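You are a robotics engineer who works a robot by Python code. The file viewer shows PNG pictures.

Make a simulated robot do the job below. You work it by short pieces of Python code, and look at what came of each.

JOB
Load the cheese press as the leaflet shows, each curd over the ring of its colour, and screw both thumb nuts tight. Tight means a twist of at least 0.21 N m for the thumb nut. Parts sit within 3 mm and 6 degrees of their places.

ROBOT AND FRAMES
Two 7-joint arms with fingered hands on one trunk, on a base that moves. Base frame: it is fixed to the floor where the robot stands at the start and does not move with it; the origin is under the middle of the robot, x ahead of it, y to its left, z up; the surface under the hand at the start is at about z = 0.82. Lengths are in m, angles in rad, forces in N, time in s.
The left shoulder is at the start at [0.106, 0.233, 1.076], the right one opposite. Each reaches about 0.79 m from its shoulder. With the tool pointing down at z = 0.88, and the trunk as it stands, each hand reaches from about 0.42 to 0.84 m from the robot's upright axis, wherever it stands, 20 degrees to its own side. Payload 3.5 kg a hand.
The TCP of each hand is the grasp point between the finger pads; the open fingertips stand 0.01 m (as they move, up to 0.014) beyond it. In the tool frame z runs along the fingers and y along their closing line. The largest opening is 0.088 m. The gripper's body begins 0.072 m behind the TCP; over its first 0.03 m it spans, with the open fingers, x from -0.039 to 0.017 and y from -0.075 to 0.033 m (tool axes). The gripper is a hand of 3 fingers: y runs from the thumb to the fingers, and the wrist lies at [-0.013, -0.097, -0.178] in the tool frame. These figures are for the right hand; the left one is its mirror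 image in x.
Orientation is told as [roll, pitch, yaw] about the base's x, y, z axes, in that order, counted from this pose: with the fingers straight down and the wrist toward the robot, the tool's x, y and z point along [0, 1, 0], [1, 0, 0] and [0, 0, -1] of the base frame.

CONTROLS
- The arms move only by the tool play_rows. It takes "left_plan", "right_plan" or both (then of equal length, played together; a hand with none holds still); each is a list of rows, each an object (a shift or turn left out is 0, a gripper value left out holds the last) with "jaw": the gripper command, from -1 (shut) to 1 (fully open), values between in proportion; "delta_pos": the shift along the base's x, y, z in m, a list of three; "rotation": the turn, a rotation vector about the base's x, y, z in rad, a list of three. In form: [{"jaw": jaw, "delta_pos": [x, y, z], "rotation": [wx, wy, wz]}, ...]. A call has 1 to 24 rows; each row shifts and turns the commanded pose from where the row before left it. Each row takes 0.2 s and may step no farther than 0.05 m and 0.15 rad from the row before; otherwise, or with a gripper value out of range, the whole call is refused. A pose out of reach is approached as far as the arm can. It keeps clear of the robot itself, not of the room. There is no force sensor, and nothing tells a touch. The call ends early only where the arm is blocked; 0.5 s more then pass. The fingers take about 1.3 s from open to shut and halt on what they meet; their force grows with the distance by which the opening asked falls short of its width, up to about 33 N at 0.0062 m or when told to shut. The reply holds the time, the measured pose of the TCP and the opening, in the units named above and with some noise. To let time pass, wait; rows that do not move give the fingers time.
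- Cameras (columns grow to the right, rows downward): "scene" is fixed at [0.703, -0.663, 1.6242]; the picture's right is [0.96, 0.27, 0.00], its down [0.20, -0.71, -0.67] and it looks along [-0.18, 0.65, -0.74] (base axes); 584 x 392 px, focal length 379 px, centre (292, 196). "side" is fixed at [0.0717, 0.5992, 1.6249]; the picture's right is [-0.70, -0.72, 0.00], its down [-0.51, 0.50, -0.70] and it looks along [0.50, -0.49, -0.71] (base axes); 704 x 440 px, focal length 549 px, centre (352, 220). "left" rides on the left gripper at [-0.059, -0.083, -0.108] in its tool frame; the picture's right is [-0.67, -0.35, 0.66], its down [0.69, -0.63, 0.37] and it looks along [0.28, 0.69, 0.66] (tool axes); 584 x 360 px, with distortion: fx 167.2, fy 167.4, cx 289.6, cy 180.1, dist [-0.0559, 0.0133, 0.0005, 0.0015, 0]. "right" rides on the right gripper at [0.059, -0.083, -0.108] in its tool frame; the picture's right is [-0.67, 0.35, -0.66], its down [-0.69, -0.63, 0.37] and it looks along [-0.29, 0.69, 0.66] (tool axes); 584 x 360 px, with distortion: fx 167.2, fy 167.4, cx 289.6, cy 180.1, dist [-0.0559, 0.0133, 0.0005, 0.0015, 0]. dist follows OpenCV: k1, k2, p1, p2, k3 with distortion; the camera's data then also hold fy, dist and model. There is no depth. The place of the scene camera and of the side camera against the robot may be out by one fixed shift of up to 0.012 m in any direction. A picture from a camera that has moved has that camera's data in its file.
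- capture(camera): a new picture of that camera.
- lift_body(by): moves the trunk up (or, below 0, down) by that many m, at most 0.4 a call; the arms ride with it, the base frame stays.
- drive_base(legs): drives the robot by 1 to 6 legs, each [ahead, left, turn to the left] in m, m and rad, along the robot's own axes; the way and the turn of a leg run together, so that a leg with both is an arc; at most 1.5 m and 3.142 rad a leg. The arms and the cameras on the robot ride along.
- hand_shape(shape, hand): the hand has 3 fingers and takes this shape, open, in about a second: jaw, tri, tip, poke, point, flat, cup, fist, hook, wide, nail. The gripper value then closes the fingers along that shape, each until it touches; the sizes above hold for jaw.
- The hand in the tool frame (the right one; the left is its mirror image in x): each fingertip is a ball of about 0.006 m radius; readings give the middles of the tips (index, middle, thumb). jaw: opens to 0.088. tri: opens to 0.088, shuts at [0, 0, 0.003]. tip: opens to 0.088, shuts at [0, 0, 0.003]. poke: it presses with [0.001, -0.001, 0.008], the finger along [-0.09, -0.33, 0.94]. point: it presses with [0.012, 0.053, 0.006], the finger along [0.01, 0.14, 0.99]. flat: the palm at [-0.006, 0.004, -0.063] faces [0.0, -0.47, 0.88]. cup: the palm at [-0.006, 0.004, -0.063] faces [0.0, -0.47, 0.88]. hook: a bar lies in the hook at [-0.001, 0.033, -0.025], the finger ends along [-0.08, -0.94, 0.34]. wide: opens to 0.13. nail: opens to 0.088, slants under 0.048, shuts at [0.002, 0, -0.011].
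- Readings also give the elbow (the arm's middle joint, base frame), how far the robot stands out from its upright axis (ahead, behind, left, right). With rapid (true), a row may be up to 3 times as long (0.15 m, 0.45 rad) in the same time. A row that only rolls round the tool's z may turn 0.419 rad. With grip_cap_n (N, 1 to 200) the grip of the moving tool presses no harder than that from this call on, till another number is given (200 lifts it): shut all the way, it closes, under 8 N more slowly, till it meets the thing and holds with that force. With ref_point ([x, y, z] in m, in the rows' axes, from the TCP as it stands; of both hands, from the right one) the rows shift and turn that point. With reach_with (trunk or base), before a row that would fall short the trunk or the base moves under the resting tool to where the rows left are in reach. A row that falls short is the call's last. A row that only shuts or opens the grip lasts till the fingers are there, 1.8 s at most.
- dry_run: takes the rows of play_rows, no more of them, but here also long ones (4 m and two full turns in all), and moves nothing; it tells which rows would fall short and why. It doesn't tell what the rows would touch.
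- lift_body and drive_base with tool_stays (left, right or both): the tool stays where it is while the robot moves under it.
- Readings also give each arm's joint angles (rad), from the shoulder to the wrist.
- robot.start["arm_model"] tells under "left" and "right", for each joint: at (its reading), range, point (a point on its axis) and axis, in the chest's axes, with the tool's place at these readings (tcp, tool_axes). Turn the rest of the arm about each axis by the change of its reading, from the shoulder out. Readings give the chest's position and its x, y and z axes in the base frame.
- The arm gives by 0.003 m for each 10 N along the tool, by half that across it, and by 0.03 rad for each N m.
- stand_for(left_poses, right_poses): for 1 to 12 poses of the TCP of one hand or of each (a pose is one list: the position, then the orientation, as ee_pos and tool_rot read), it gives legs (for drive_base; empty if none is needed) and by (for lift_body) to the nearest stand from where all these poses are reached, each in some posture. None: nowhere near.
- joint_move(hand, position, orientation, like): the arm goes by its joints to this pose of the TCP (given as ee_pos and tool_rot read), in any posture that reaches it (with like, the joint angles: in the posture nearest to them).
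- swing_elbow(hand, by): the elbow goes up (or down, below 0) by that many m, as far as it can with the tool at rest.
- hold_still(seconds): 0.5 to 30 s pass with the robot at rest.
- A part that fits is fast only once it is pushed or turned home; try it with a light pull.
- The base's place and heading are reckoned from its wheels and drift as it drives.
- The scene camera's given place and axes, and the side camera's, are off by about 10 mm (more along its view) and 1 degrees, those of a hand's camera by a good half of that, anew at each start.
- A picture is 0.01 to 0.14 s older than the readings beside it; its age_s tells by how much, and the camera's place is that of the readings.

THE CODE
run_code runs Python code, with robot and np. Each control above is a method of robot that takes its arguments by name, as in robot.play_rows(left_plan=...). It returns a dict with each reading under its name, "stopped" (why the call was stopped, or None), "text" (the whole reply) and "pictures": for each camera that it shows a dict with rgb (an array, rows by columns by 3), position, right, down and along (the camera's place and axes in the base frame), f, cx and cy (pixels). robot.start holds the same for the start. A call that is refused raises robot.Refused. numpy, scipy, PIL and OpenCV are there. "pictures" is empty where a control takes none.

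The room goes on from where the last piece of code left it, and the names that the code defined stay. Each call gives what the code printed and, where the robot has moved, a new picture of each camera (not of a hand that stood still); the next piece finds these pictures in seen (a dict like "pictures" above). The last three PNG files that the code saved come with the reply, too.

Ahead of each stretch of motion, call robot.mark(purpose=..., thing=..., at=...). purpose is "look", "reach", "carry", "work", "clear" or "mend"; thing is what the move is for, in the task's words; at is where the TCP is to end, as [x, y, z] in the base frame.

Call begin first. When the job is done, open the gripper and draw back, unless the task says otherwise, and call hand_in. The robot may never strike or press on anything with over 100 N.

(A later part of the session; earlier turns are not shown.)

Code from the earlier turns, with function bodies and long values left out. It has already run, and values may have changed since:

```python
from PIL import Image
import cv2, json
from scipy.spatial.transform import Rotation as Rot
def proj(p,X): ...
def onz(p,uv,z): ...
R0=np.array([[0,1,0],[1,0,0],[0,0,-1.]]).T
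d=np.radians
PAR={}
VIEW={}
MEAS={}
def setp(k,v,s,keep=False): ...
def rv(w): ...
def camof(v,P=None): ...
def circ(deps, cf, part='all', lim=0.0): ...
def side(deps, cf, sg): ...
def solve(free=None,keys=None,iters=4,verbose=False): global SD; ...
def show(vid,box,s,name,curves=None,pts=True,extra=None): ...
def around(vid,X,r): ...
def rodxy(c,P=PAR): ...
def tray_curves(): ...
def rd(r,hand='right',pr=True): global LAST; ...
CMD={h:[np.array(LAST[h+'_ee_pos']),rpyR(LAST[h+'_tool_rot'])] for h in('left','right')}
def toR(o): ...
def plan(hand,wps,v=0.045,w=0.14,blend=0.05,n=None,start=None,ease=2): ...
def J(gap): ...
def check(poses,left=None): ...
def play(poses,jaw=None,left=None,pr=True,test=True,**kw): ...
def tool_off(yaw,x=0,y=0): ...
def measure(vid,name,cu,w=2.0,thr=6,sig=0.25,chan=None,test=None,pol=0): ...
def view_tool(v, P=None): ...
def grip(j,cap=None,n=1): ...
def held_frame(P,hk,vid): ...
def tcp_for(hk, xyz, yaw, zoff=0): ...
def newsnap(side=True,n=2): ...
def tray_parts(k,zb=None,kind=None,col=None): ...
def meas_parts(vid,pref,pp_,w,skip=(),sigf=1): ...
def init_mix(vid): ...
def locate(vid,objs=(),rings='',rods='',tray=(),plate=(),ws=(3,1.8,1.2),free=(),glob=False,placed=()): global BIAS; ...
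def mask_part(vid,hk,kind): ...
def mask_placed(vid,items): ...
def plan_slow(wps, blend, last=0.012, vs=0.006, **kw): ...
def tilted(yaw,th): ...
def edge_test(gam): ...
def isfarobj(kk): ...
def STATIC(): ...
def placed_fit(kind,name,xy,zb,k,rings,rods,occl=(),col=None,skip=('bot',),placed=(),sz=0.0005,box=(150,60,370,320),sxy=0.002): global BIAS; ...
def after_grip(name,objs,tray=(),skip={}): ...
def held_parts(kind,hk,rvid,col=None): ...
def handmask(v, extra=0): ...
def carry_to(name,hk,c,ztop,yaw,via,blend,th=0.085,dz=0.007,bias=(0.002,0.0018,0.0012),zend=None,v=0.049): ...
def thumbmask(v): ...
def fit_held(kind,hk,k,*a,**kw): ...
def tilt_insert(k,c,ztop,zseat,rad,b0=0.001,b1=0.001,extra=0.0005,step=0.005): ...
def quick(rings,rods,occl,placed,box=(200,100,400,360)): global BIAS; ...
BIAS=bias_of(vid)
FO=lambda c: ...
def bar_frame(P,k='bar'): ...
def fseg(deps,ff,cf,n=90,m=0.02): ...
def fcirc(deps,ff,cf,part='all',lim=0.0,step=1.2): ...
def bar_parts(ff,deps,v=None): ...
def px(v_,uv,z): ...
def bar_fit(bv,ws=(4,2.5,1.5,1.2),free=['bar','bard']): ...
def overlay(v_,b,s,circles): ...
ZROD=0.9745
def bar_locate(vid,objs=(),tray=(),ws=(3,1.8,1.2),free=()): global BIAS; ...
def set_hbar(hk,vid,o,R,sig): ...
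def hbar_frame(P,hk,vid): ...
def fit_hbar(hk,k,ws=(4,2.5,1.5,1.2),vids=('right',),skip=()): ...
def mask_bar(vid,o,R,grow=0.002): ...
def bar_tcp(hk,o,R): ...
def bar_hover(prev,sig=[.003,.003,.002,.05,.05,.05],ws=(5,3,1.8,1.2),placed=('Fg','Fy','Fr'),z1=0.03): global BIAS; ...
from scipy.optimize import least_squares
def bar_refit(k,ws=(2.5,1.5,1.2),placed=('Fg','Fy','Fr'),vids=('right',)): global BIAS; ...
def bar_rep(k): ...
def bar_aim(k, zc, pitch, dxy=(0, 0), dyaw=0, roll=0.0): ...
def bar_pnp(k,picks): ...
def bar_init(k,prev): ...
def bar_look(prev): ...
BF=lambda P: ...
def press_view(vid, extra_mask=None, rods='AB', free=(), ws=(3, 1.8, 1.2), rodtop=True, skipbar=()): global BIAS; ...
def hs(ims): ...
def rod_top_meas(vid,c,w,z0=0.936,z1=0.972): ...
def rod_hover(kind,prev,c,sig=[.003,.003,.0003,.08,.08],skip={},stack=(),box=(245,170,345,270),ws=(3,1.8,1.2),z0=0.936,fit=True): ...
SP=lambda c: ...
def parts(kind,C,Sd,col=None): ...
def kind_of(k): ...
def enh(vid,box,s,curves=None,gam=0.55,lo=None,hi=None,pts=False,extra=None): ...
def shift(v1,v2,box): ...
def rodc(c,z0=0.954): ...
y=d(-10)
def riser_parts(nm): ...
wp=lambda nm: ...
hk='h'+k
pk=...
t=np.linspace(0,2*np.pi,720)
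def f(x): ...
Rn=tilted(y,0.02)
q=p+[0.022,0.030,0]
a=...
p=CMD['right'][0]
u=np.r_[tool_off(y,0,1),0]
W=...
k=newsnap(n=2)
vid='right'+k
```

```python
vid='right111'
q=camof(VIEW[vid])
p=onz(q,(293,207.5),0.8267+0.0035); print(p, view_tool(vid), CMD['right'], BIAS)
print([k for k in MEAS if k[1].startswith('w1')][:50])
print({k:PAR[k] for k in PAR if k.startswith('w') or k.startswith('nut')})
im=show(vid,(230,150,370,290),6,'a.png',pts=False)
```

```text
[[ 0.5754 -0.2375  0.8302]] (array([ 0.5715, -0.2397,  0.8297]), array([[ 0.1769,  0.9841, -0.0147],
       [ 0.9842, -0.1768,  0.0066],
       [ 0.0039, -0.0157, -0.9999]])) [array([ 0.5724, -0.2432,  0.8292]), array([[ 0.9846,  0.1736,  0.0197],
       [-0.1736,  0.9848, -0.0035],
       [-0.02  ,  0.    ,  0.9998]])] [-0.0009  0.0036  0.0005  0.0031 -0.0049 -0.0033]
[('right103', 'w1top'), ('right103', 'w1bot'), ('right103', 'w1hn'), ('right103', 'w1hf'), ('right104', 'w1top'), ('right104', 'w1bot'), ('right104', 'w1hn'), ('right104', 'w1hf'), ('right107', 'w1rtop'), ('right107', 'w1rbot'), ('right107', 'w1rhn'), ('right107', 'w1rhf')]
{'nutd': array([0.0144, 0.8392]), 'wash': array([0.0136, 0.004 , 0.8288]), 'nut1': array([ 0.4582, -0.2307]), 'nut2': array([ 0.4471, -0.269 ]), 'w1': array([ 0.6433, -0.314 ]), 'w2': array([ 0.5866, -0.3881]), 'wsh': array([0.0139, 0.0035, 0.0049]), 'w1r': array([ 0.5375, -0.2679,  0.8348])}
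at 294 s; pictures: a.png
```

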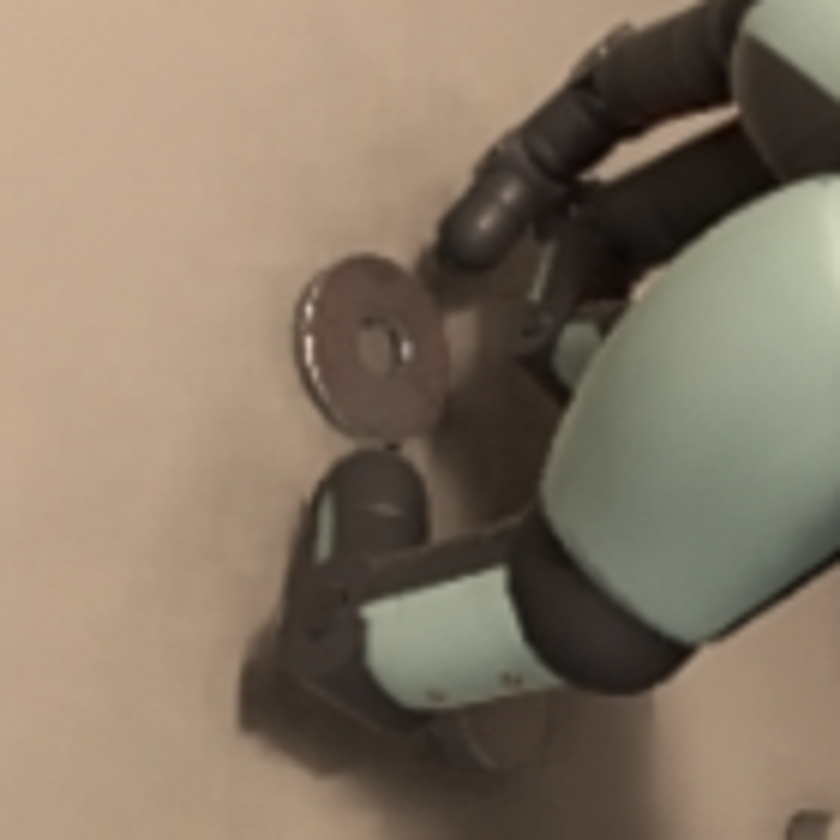

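```python
for kk in [k for k in MEAS if k[1].startswith('w1')]: MEAS.pop(kk)
setp('w1',[0.5754,-0.2375],0.004)
vid='right111'
m0=VIEW[vid].get('mask')
VIEW[vid]['mask']=np.zeros(VIEW[vid]['img'].shape[:2],bool)
for w in (3,1.8,1.2):
    n=meas_parts(vid,'w1',tray_parts('w1'),w); e=solve(['w1'])
print(n,e,PAR['w1'],SD['w1'])
T,R=view_tool(vid); print('in tool',R.T@(np.r_[PAR['w1'],0.8267]-T))
show(vid,(255,175,335,245),10,'a.png')
print(LAST['right_fingertips'], LAST['right_finger_gap'])
for kk in ['right103','right104','right105']:
    if kk in VIEW:
        print(kk, view_tool(kk)[0], VIEW[kk]['cmd'][0], VIEW[kk]['reading']['right_finger_gap'], VIEW[kk]['reading']['right_fingertips'])
```

```text
56 0.2243575978005614 [ 0.5759 -0.2384] [0.0001 0.0001]
in tool [0.0021 0.0041 0.003 ]
[[0.0013, 0.0248, -0.0102], [-0.007, -0.0029, -0.0405], [-0.0006, -0.0254, -0.0109]] 0.0392
right103 [ 0.6429 -0.3127  0.8478] [ 0.6436 -0.3161  0.8466] 0.0759 [[-0.0001, 0.0485, 0.0018], [-0.0073, -0.0043, -0.0356], [0.0003, -0.0494, 0.0006]]
right104 [ 0.6429 -0.3143  0.8241] [ 0.6449 -0.3162  0.8234] 0.034 [[0.0012, 0.0233, -0.0109], [-0.0081, -0.0027, -0.0389], [0.0008, -0.0226, -0.011]]
right105 [ 0.6434 -0.3134  0.8232] [ 0.6449 -0.3158  0.8203] 0.023 [[0.0022, 0.0169, -0.0115], [-0.0084, -0.003, -0.0457], [0.0012, -0.0184, -0.0123]]
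at 294 s; pictures: a.png
```

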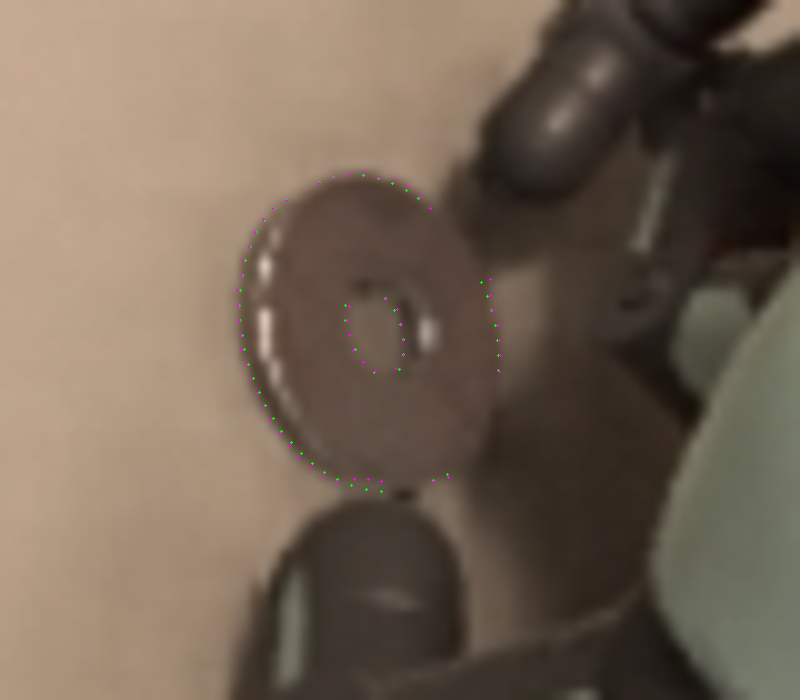

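```python
T,R=view_tool('right111')
dxy=(R@np.array([0.0021+0.0006,0.0041,0]))[:2]
c0,Rc=CMD['right']; 
robot.mark(purpose='mend',thing='washer',at=[float(T[0]+dxy[0]),float(T[1]+dxy[1]),0.823])
a=[(c0+np.r_[dxy*0.8,-0.001],Rc),(c0+np.r_[dxy,-0.0035],Rc),(c0+np.r_[dxy,-0.0056],Rc)]
r=play(a,[None,J(0.034),J(0.034)])
k=newsnap(False); vid='right'+k; init_mix(vid)
mask_placed(vid,[(*PAR['w1'],0.8267,0.831,0.015)])
locate(vid,['nut1','nut2'] if False else [],tray=list(tray_curves()))
VIEW[vid]['mask']=np.zeros(VIEW[vid]['img'].shape[:2],bool)
for w in (3,1.8,1.2):
    n=meas_parts(vid,'w1',tray_parts('w1'),w); e=solve(['v_'+vid])
T,R=view_tool(vid); print(k,T,'in tool',R.T@(np.r_[PAR['w1'],0.8267]-T))
Image.fromarray(hs([show(vid,(255,165,345,255),7,None),show('right104',(255,165,345,255),7,None)])).save('a.png')
```

```text
t 294.8 stop None pos [ 0.5759 -0.2378  0.8249] rot [ 0.003  0.018 -0.177] gap 0.0345 
   tips [[0.0012, 0.0227, -0.0108], [-0.0068, -0.0041, -0.0386], [-0.0003, -0.0241, -0.0124]] q [1.36, 1.864, -1.539, 1.941, -2.302, 0.782, -2.185]
   err mm [-1.0413  3.5096  1.3   ] rot [ 0.0026 -0.0025 -0.0025]
right112 0.038 tcp [ 0.5764 -0.2383  0.8249] bias [-0.0006  0.003   0.0013  0.0031 -0.004  -0.0025]
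112 [ 0.5766 -0.2386  0.8249] in tool [ 0.0001 -0.0008 -0.0018]
at 295 s; pictures: scene, right, side, a.png
```

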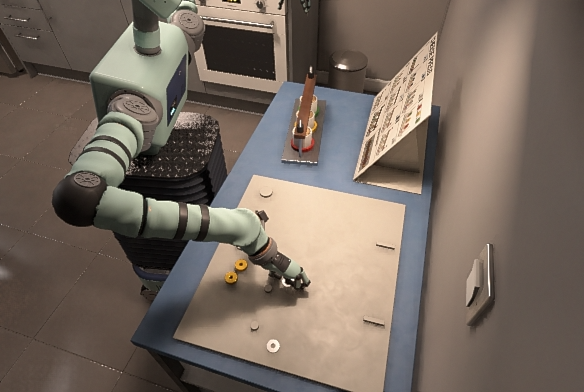

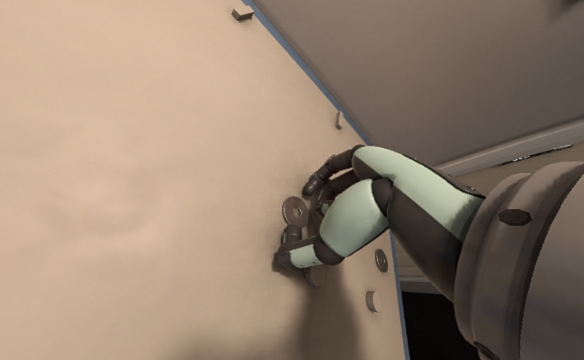

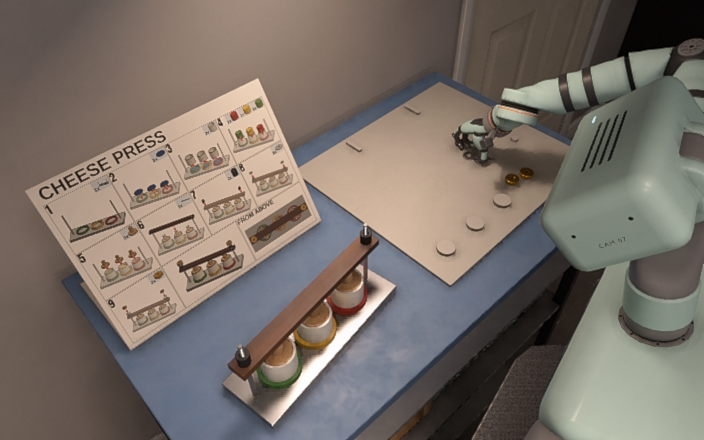

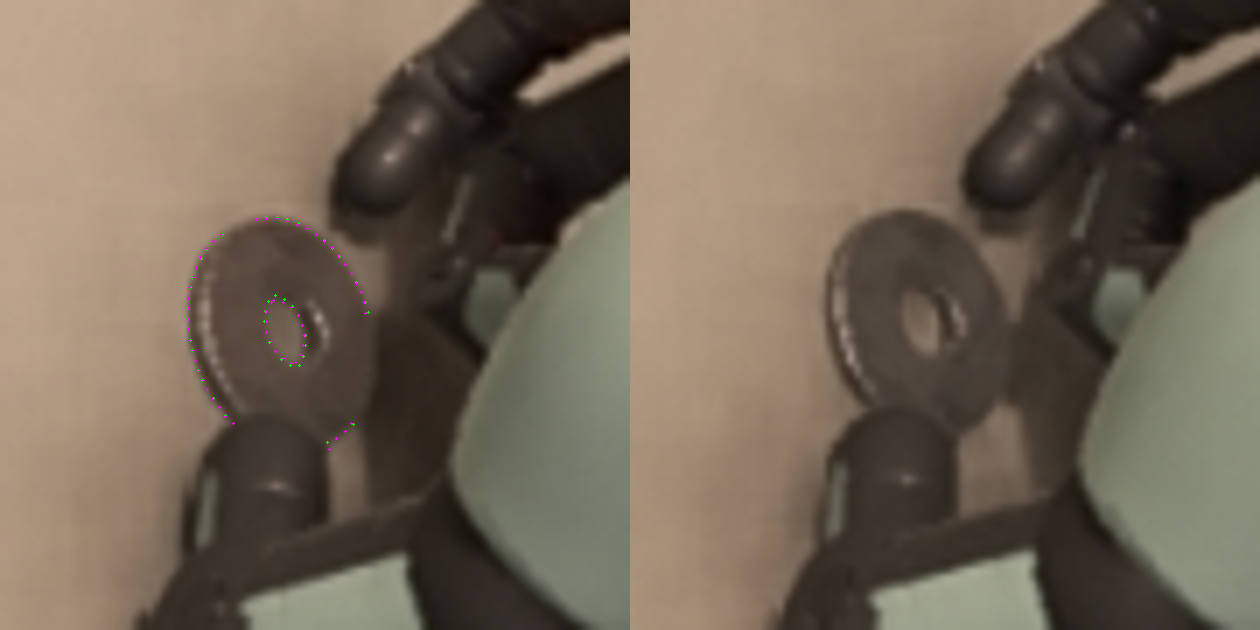

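```python
T,R=view_tool('right112')
dxy=(R@np.array([0.0006,-0.0005,0]))[:2]
c0,Rc=CMD['right']
r=play([(c0+np.r_[dxy,-0.0037],Rc)])
r=grip(-1,5,n=2)
k=newsnap(False); vid='right'+k
Image.fromarray(hs([show(vid,(255,165,345,255),7,None),show('right105',(255,165,345,255),7,None,pts=False)])).save('a.png')
```

```text
t 295.2 stop None pos [ 0.5758 -0.2376  0.8241] rot [ 0.003  0.015 -0.177] gap 0.0346 
   tips [[0.0012, 0.0227, -0.0108], [-0.0068, -0.0041, -0.0386], [0.0015, -0.0236, -0.0123]] q [1.354, 1.859, -1.539, 1.941, -2.316, 0.778, -2.171]
   err mm [-0.7548  3.031   4.2   ] rot [ 0.0021 -0.0054 -0.0025]
t 296.8 stop None pos [ 0.5758 -0.2375  0.8241] rot [ 0.003  0.016 -0.177] gap 0.0227 
   tips [[0.0021, 0.0167, -0.0109], [-0.0076, -0.003, -0.0447], [0.0016, -0.0175, -0.0117]] q [1.354, 1.859, -1.539, 1.941, -2.314, 0.78, -2.173]
at 297 s; pictures: scene, right, side, a.png
```

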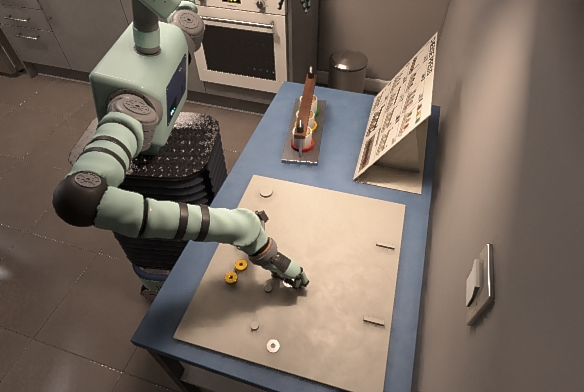

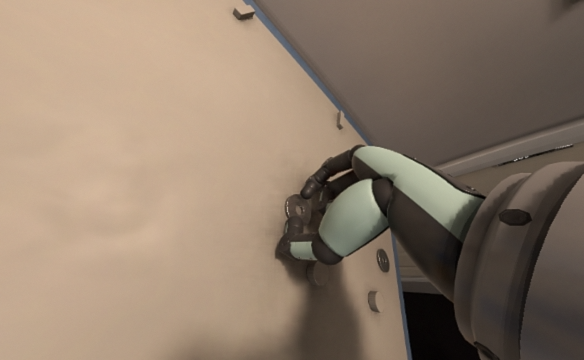

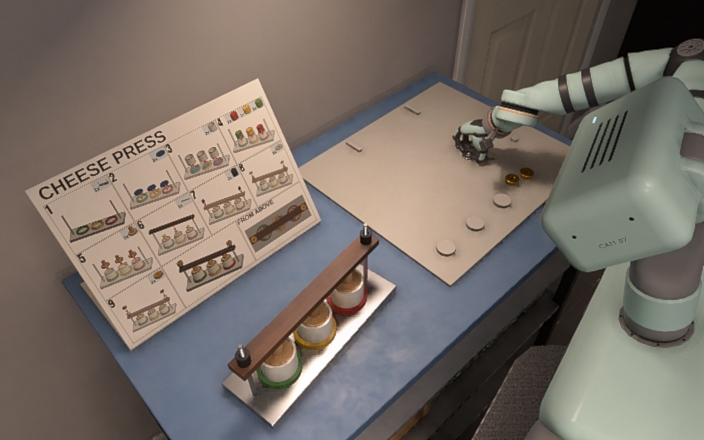

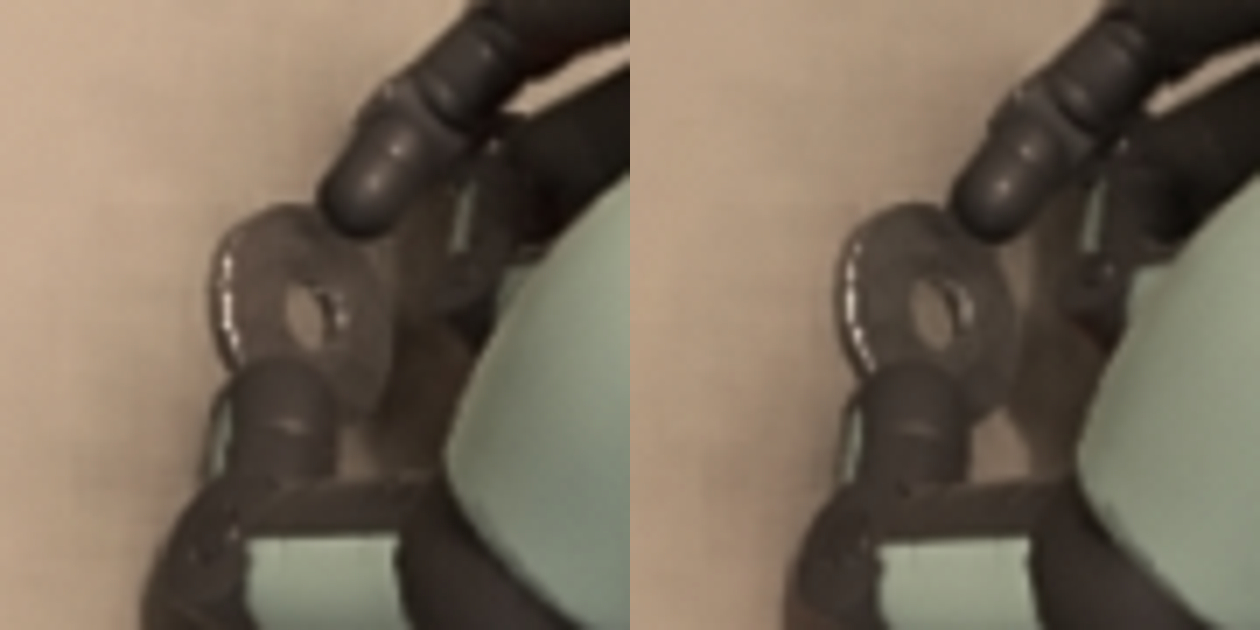

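```python
c0,Rc=CMD['right']
robot.mark(purpose='carry',thing='washer',at=[0.496,0.172,0.962])
r=play([(c0+[0,0,z],Rc) for z in(0.003,0.009,0.016,0.024)])
kp=k; k=newsnap(False); vid='right'+k
Image.fromarray(hs([show(vid,(255,165,345,255),7,None),show('right'+kp,(255,165,345,255),7,None,pts=False)])).save('a.png')
print(k, [kk for kk in PAR if kk.startswith('h10') or kk.startswith('h11')], {kk:PAR[kk] for kk in PAR if kk.startswith('h10')})
```

```text
t 298.0 stop None pos [ 0.5768 -0.237   0.845 ] rot [ 0.003  0.018 -0.177] gap 0.0217 
   tips [[0.0021, 0.0159, -0.0108], [-0.0071, -0.0018, -0.0488], [0.0016, -0.0175, -0.0117]] q [1.384, 1.894, -1.508, 1.958, -2.251, 0.827, -2.253]
   err mm [0.2452 3.631  1.1   ] rot [ 0.0026 -0.0025 -0.0025]
114 ['h11', 'h109'] {'h109': array([-0.0001,  0.0013, -0.0076, -0.2255, -0.7832])}
at 298 s; pictures: scene, right, side, a.png
```

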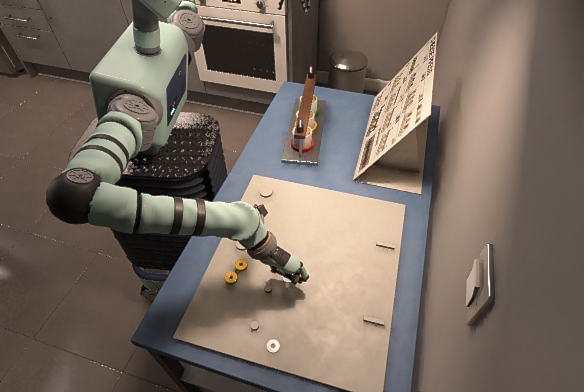

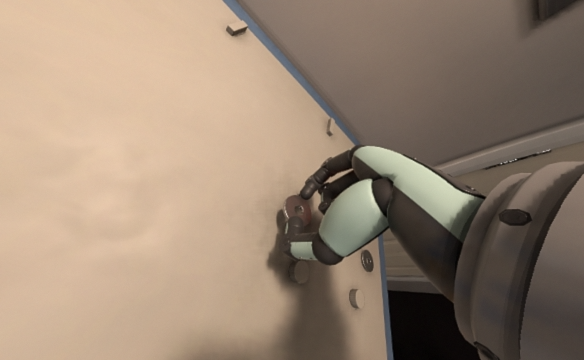

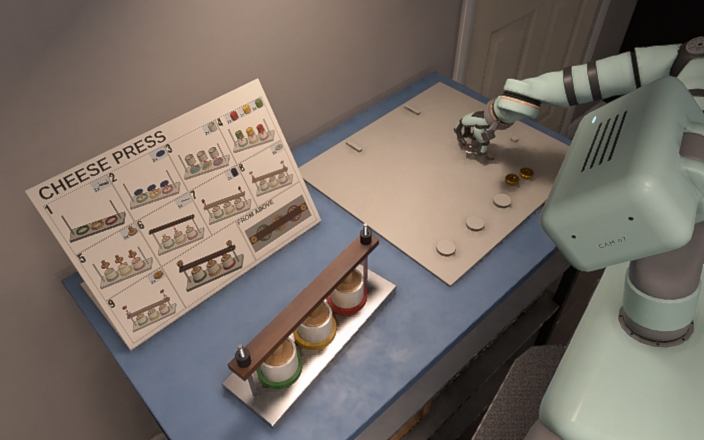

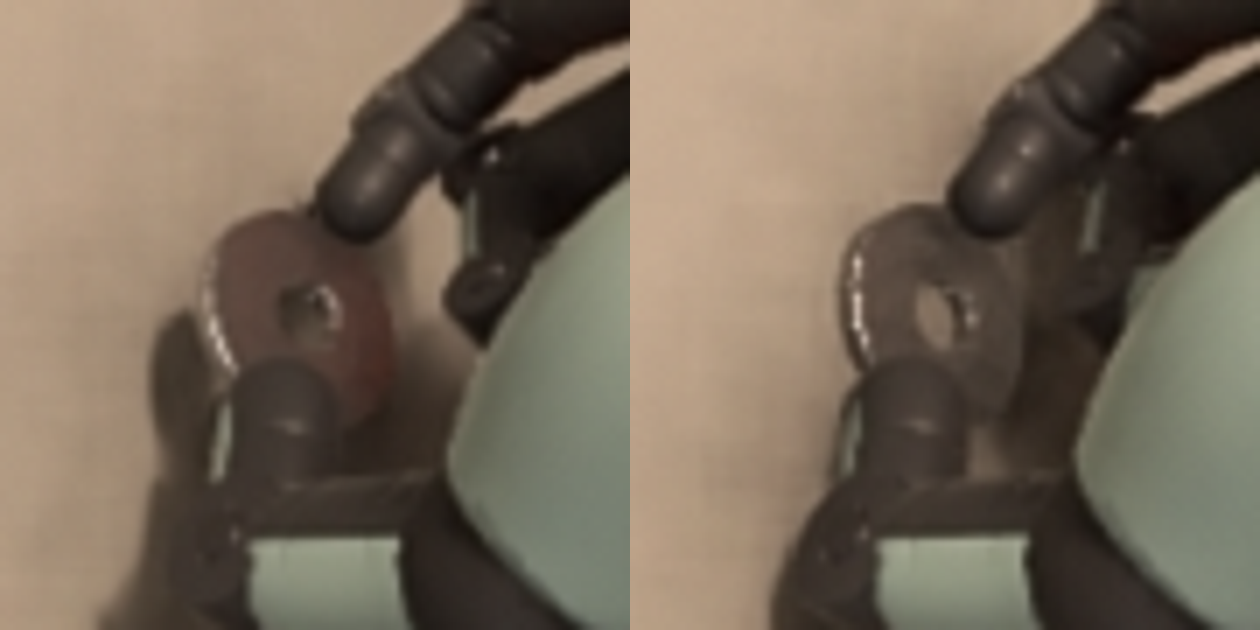

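```python
vid='right114'; init_mix(vid)
setp('h114',[-0.0002,0.0009,-0.0035,0,0],[.003,.003,.003,.3,.3]); mask_part(vid,'h114','wash')
locate(vid,[],tray=list(tray_curves()))
ims=[enh(v_,(275,185,320,235),10,gam=0.8,hi=170) for v_ in('right113','right114','right106')]
k2=newsnap(False)
ims.append(enh('right'+k2,(275,185,320,235),10,gam=0.8,hi=170))
Image.fromarray(hs(ims)).save('a.png')
print(VIEW['right106']['reading']['right_finger_gap'],VIEW['right106']['reading']['right_fingertips'])
```

```text
right114 0.067 tcp [ 0.576  -0.2374  0.8445] bias [-0.0005  0.0032  0.0006  0.0039 -0.0035 -0.0039]
0.0221 [[0.0015, 0.0159, -0.0118], [-0.0079, -0.002, -0.0484], [0.0012, -0.0184, -0.0123]]
at 298 s; pictures: a.png
```

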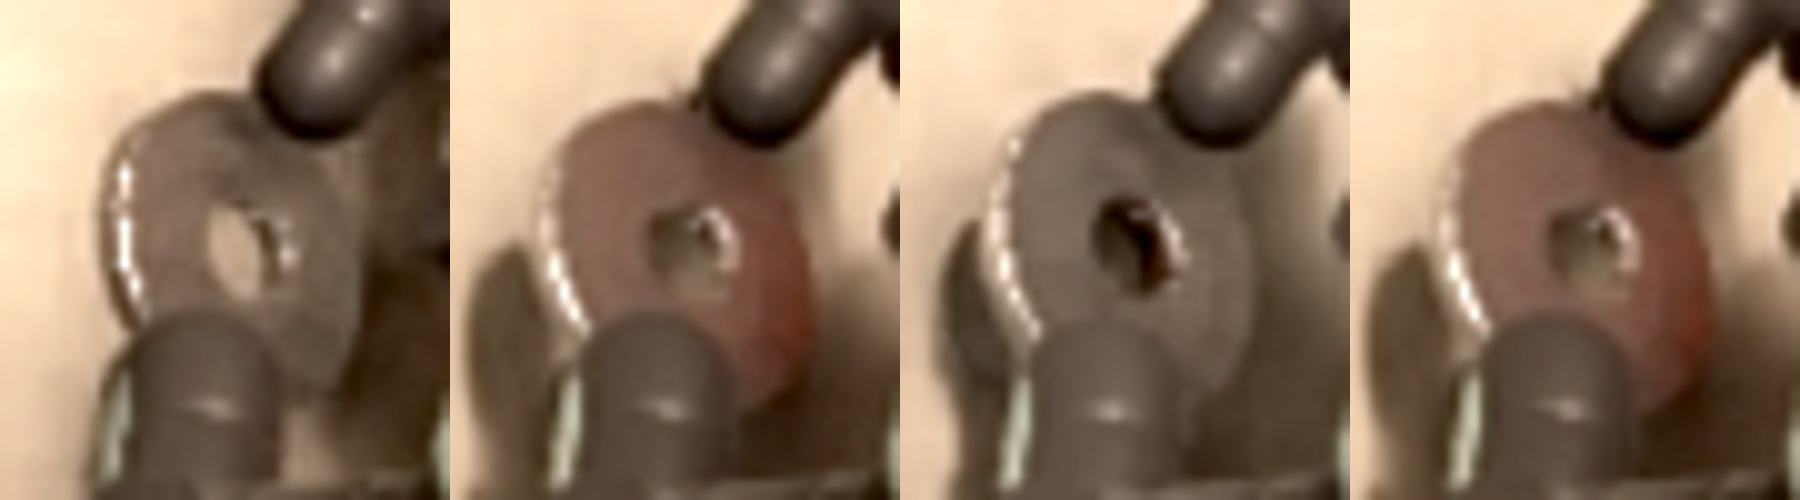

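```python
def nailmask(v):
    m=np.zeros(v['img'].shape[:2],np.uint8)
    cv2.fillPoly(m,[np.array([(287,220),(291,215),(298,214),(304,219),(306,240),(284,240)],np.int32)],1)
    cv2.fillPoly(m,[np.array([(298,193),(305,183),(320,183),(313,197),(307,201),(301,199)],np.int32)],1)
    return m>0
def fit_wash(k,init,sig=[.003,.003,.002,.3,.3],skip=(),ws=(2.5,1.8,1.2)):
    vid='right'+k; hk='h'+k; v=VIEW[vid]; m=v.get('mask'); v['mask']=nailmask(v)
    setp(hk,init,sig)
    for w in ws:
        meas_parts(vid,'h',held_parts('wash',hk,vid),w,skip); e=solve([hk],iters=3)
    if m is not None: v['mask']=m
    o,R=held_frame(PAR,hk,vid); print(hk,round(e,3),PAR[hk],SD[hk],'bottom',o,'axis',R[:,2]); return o,R
ims=[]
for t in (0.25,-0.25):
    setp('h114',[-0.0002,0.0009,-0.0035,0,t],1)
    cv=[cu for nm,(cu,_) in held_parts('wash','h114','right114').items()]
    ims.append(enh('right114',(275,185,320,235),12,gam=0.8,hi=170,curves=cv))
Image.fromarray(hs(ims)).save('a.png')
```

```text
at 298 s; pictures: a.png
```

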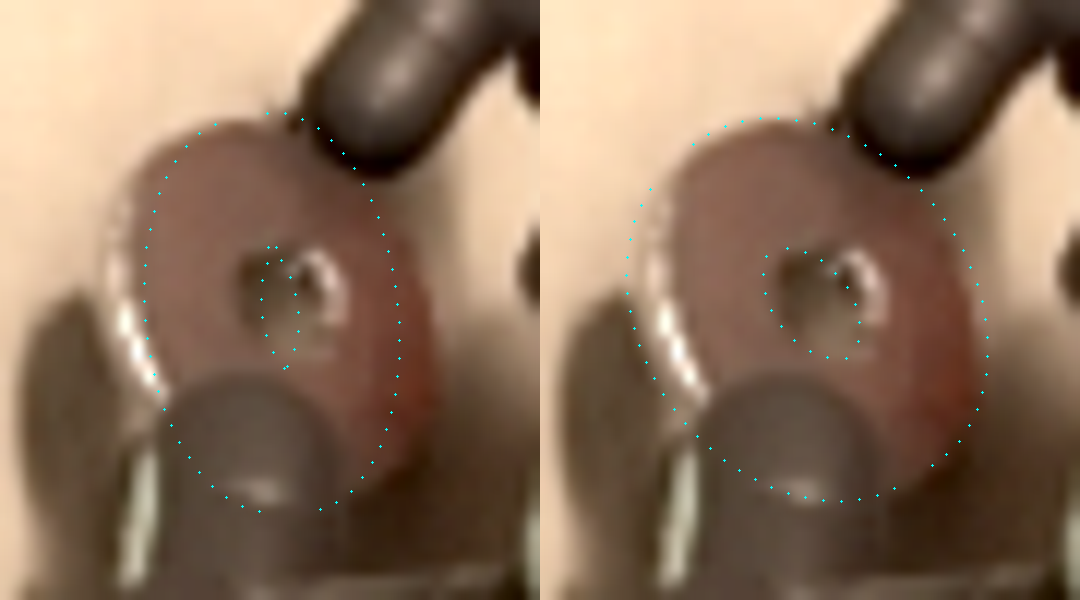

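```python
def fit_ring_pts(vid,outer,inner,x0,ro=0.0137,ri=0.0051,pr=True):
    v=VIEW[vid]; q=camof(v); T,R=view_tool(vid)
    def res(h):
        o=T+R@h[:3]; Rw=R@rv([h[3],h[4],0])@R0; top=o+Rw[:,2]*0.0035; out=[]
        for pts,r in((outer,ro),(inner,ri)):
            for p in pts:
                X=onz(q,p,0.5)[0]; dr=X-q['position']; s=((top-q['position'])@Rw[:,2])/(dr@Rw[:,2]); Y=q['position']+s*dr
                out.append((np.linalg.norm(Y-top)-r)/0.0002)
        return np.r_[out,(h[1]-0.001)/0.001,(h[2]-x0[2])/0.002]
    s=least_squares(res,x0,x_scale=[.001,.001,.001,.05,.05]); 
    if pr: print(s.x,np.round(s.fun,1))
    return s.x
px=lambda L,o=(275,185),s=12:[(o[0]+a/s,o[1]+b/s) for a,b in L]
outer=px([(215,124),(165,147),(138,190),(133,260),(145,330),(168,395),(400,230),(425,280),(438,350),(430,420),(400,470)])
inner=px([(237,290),(260,250),(300,243),(335,270),(345,310),(325,355),(290,362),(255,335)])
h=fit_ring_pts('right114',outer,inner,np.array([-0.0002,0.0009,-0.0035,0,-0.15]))
setp('h114',h,1)
cv=[cu for nm,(cu,_) in held_parts('wash','h114','right114').items()]
ims=[enh('right114',(275,185,320,235),12,gam=0.8,hi=170,curves=cv)]
fit_wash('114',h,sig=[.001,.001,.001,.1,.1],skip=('hn','hf'),ws=(1.2,1.0))
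ims.append(enh('right114',(275,185,320,235),12,gam=0.8,hi=170,pts=True))
Image.fromarray(hs(ims)).save('a.png')
```

```text
[-0.0006  0.0009 -0.0033  0.0297 -0.1227] [ 0.1  1.5  1.4 -1.  -0.6  2.7 -0.4  0.2 -0.6  0.1  1.  -1.3 -4.8 -1.6  1.2 -1.2 -3.3 -1.8 -1.4 -0.1  0.1]
h114 0.183 [-0.0006  0.0011 -0.0029  0.022  -0.1634] [0.0004 0.0006 0.0007 0.0263 0.0197] bottom [ 0.5771 -0.2382  0.8473] axis [0.0665 0.1489 0.9866]
at 298 s; pictures: a.png
```

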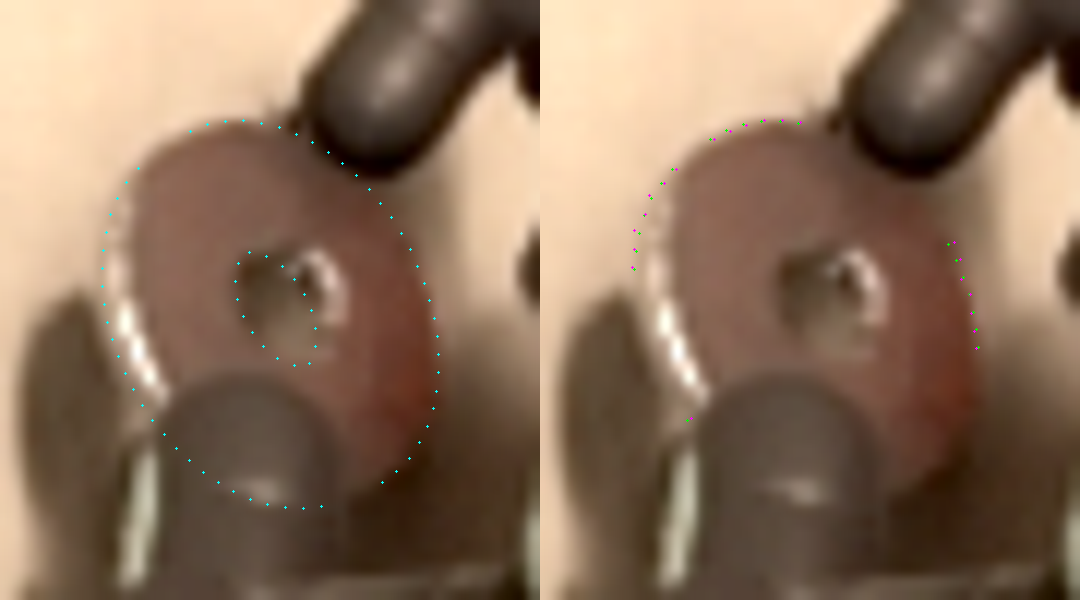

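```python
PAR['h114'][:]=[-0.0006,0.001,-0.0031,0.025,-0.14]
def level_R(hk,yaw,frac=1.0):
    h=PAR[hk]; Rb=toR(yaw); ax=(Rb@R0@rv([h[3],h[4],0])@R0)[:,2]
    w=np.cross(ax,[0,0,1.]); w=w/np.linalg.norm(w)*np.arcsin(np.linalg.norm(w))*frac if np.linalg.norm(w)>1e-9 else w
    return rv(w)@Rb
Rt=level_R('h114',d(10))
print(Rot.from_matrix(Rt).as_euler('xyz'))
T=tcp_for('h114',[*rodxy('A'),ZROD+0.007],Rt)-np.array([-0.0015,0.003,0.001])
c0,Rc=CMD['right']
mid=lambda f: rv(f*Rot.from_matrix(Rt@Rc.T).as_rotvec())@Rc
wps=[((0.573,-0.205,0.868),mid(0.08)),((0.535,0.0,0.90),mid(0.6)),((0.508,0.105,0.995),mid(0.95)),(T+[0,0,0.016],Rt),(T,Rt)]
a=plan('right',wps,v=0.026,blend=[0.04,0.08,0.05,0.012],ease=4)
print(len(a),check(a))
for p,R in a: print(p,end=' ')
```

```text
[ 0.14   -0.0249  0.1728]
23 every row is in reach
[ 0.5761 -0.2366  0.8467] [ 0.5753 -0.2284  0.8522] [ 0.574 -0.216  0.86 ] [ 0.5713 -0.1978  0.8671] [ 0.5673 -0.1742  0.8727] [ 0.5628 -0.1502  0.8765] [ 0.5584 -0.1263  0.8803] [ 0.554  -0.1023  0.884 ] [ 0.5495 -0.0784  0.8878] [ 0.545  -0.0546  0.8925] [ 0.5404 -0.0314  0.8991] [ 0.5358 -0.0088  0.9078] [0.531  0.0128 0.9187] [0.5263 0.0331 0.9318] [0.5217 0.0519 0.947 ] [0.517  0.0699 0.9632] [0.5123 0.089  0.978 ] [0.5075 0.1103 0.9892] [0.5029 0.1339 0.9942] [0.4994 0.1533 0.9939] [0.4969 0.1674 0.9914] [0.4964 0.1702 0.9824] [0.4964 0.1702 0.9775]
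at 298 s; pictures: scene, side
```

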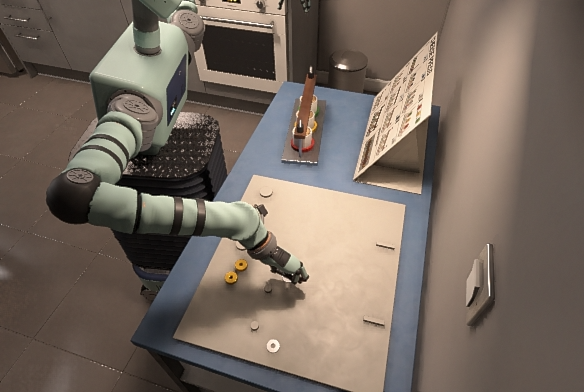

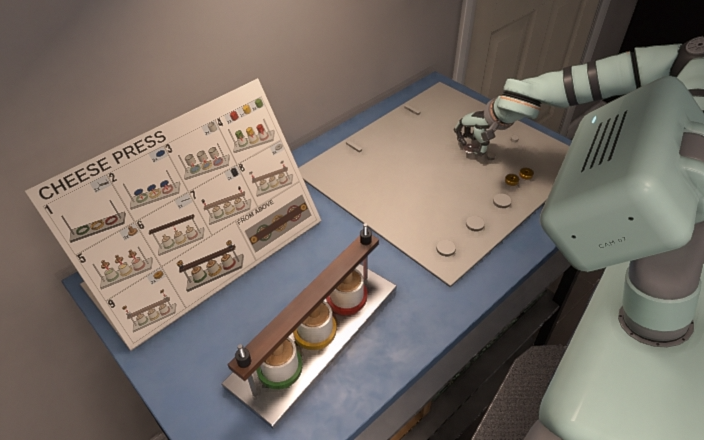

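```python
r=play(a)
k=newsnap(); vid='right'+k; print(k)
Image.fromarray(hs([enh(v_,(265,175,335,245),9,gam=0.8,hi=190) for v_ in(vid,'right114')])).save('a.png')
```

```text
t 303.5 stop None pos [0.4964 0.1739 0.9776] rot [ 0.149 -0.022  0.169] gap 0.0207 
   tips [[0.0021, 0.0159, -0.0108], [-0.0071, -0.0018, -0.0488], [0.0028, -0.0186, -0.0107]] q [1.962, 1.082, -1.339, 2.201, -2.445, 1.644, -1.936]
   err mm [-0.0009  3.7441  0.1099] rot [ 0.0083  0.0044 -0.0036]
116
at 304 s; pictures: scene, right, side, a.png
```

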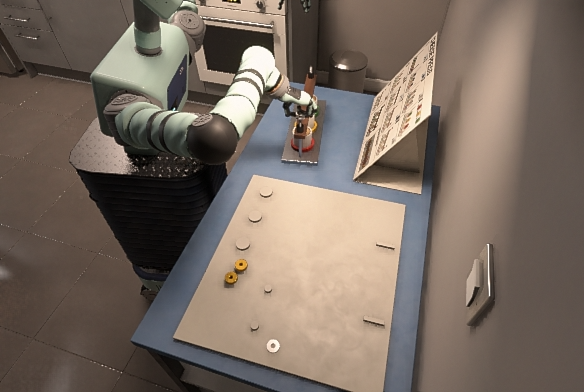

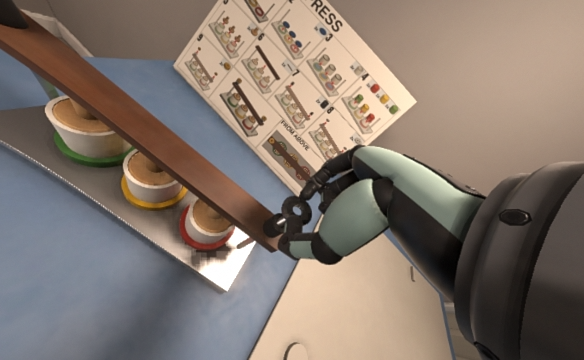

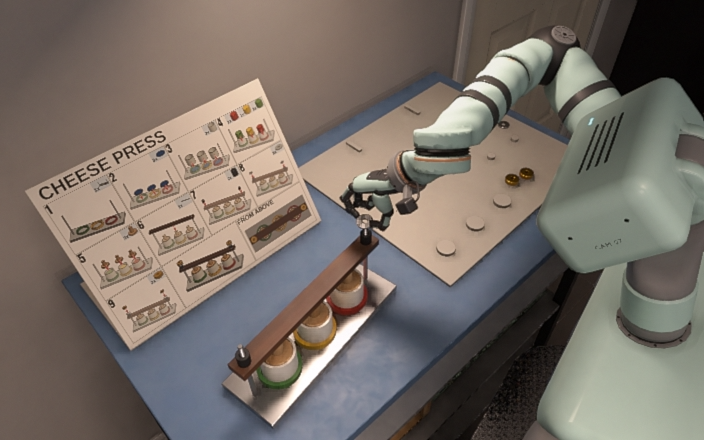

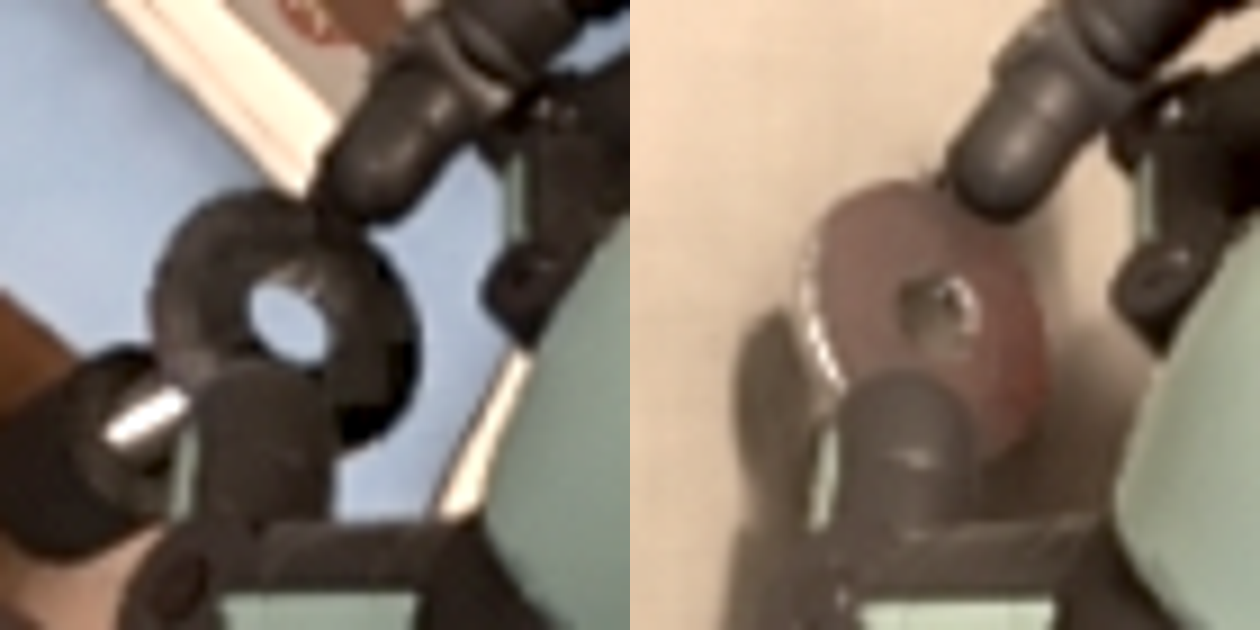

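```python
vid='right116'; init_mix(vid)
setp('h116',[-0.0002,0.001,-0.002,0.025,-0.4],[.002,.002,.002,.2,.2]); mask_part(vid,'h116','wash')
press_view(vid,extra_mask=[SP('A'),SP('B')])
o,R=fit_wash('116',PAR['h116'].copy(),sig=[.002,.0007,.0015,.1,.2])
print('off',(o[:2]-rodxy('A'))*1000,(o[2]-ZROD)*1000)
rc=[side([],lambda P:(*rodxy('A',P),0.953,ZROD-0.002,0.004),sg) for sg in(1,-1)]+[circ([],lambda P:(*rodxy('A',P),ZROD,0.003))]
Image.fromarray(enh(vid,(260,180,325,245),14,gam=0.7,hi=200,pts=True,curves=rc)).save('a.png')
cv=rc+[cu for nm,(cu,_) in held_parts('wash','h116',vid).items()]
Image.fromarray(hs([show(cam+'116',around(cam+'116',np.r_[rodxy('A'),0.975],n),600/(2*n),None,curves=c_,pts=False) for cam,n,c_ in(('side',20,cv),('side',20,None),('scene',14,cv))])).save('b.png')
```

```text
right116 0.18 tcp [0.4956 0.1742 0.9776] [0.0002 0.0002 0.0002] bias [-0.0008  0.0041  0.0001  0.0063  0.0013 -0.0066]
h116 0.117 [-0.001   0.0012 -0.0019  0.0058 -0.3218] [0.0003 0.0004 0.0005 0.0163 0.0201] bottom [0.497  0.1731 0.9794] axis [-0.0472  0.169   0.9845]
off [1.0511 0.8295] 4.850877605310888
at 304 s; pictures: a.png, b.png
```

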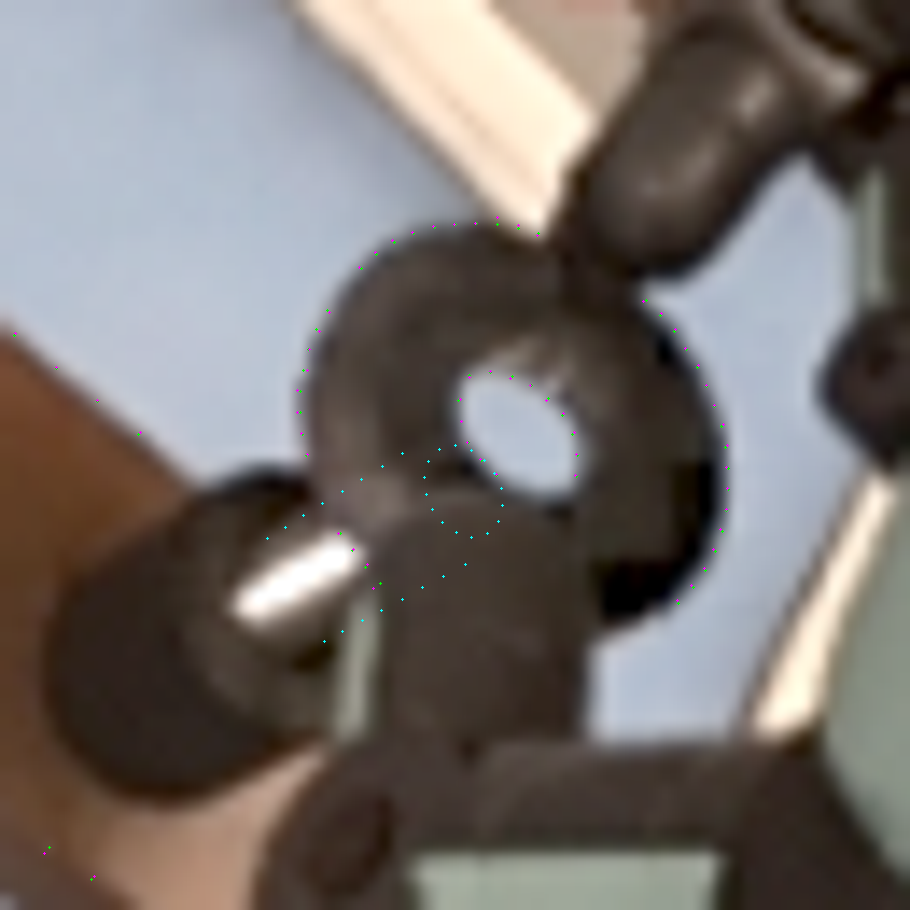

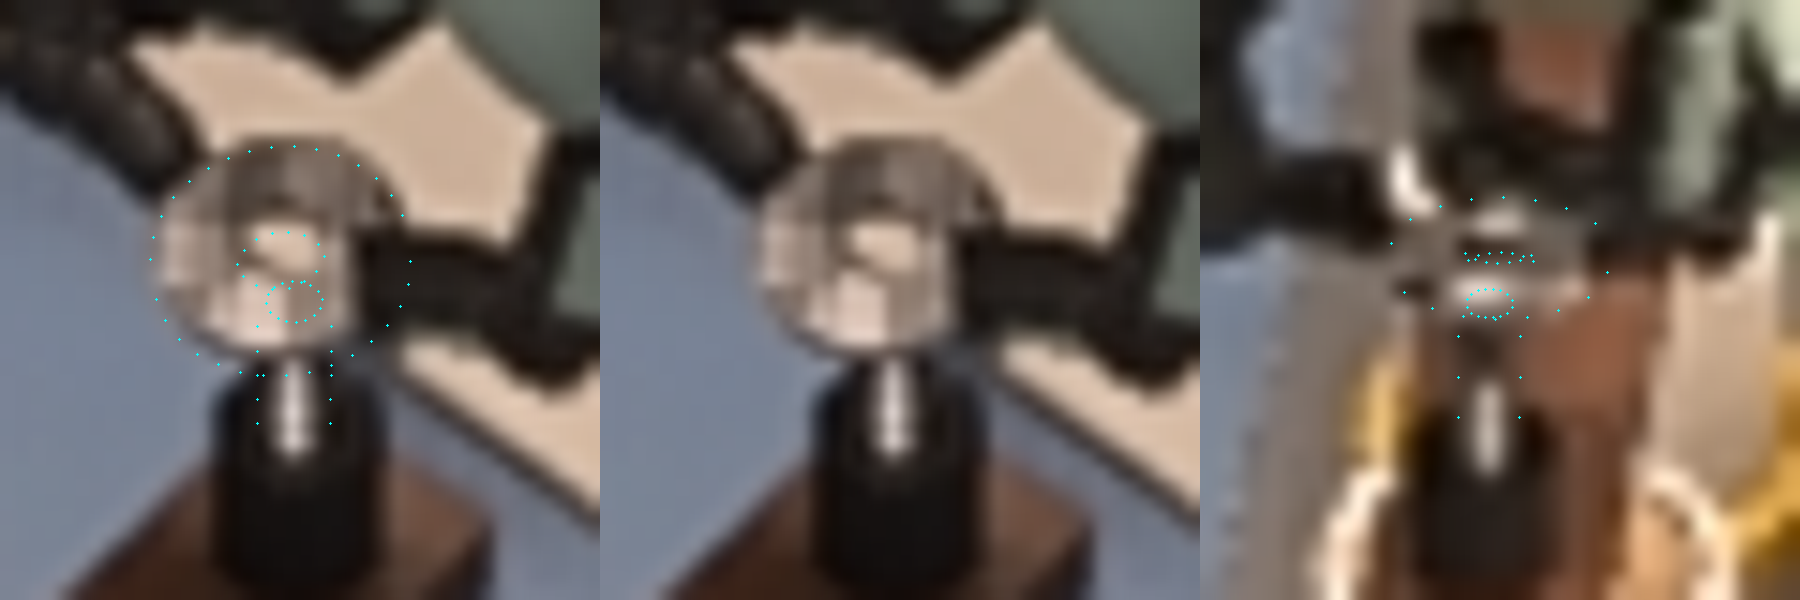

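```python
def side_wash(k,w=1.5,thr=10):
    hp=held_parts('wash','h'+k,'right'+k); n=0
    for nm in('top','bot'):
        n+=measure('side'+k,'h'+nm,hp[nm][0],w,thr=thr,sig=0.4)
    return n
for w in(1.5,1.0):
    side_wash('116',w); e=solve(['h116'],iters=3)
o,R=held_frame(PAR,'h116','right116'); print(PAR['h116'],SD['h116'],'off',(o[:2]-rodxy('A'))*1000,(o[2]-ZROD)*1000,R[:,2])
cv=rc
Image.fromarray(hs([show('side116',around('side116',np.r_[rodxy('A'),0.975],20),15,None,curves=cv,pts=True),enh('right116',(260,180,325,245),600/65,gam=0.7,hi=200,pts=True,curves=rc)])).save('b.png')
```

```text
[-0.0007  0.0007 -0.0026  0.0018 -0.3062] [0.0002 0.0003 0.0004 0.0159 0.0177] off [0.4064 0.9674] 5.5577237594035545 [-0.0485  0.1532  0.987 ]
at 304 s; pictures: b.png
```

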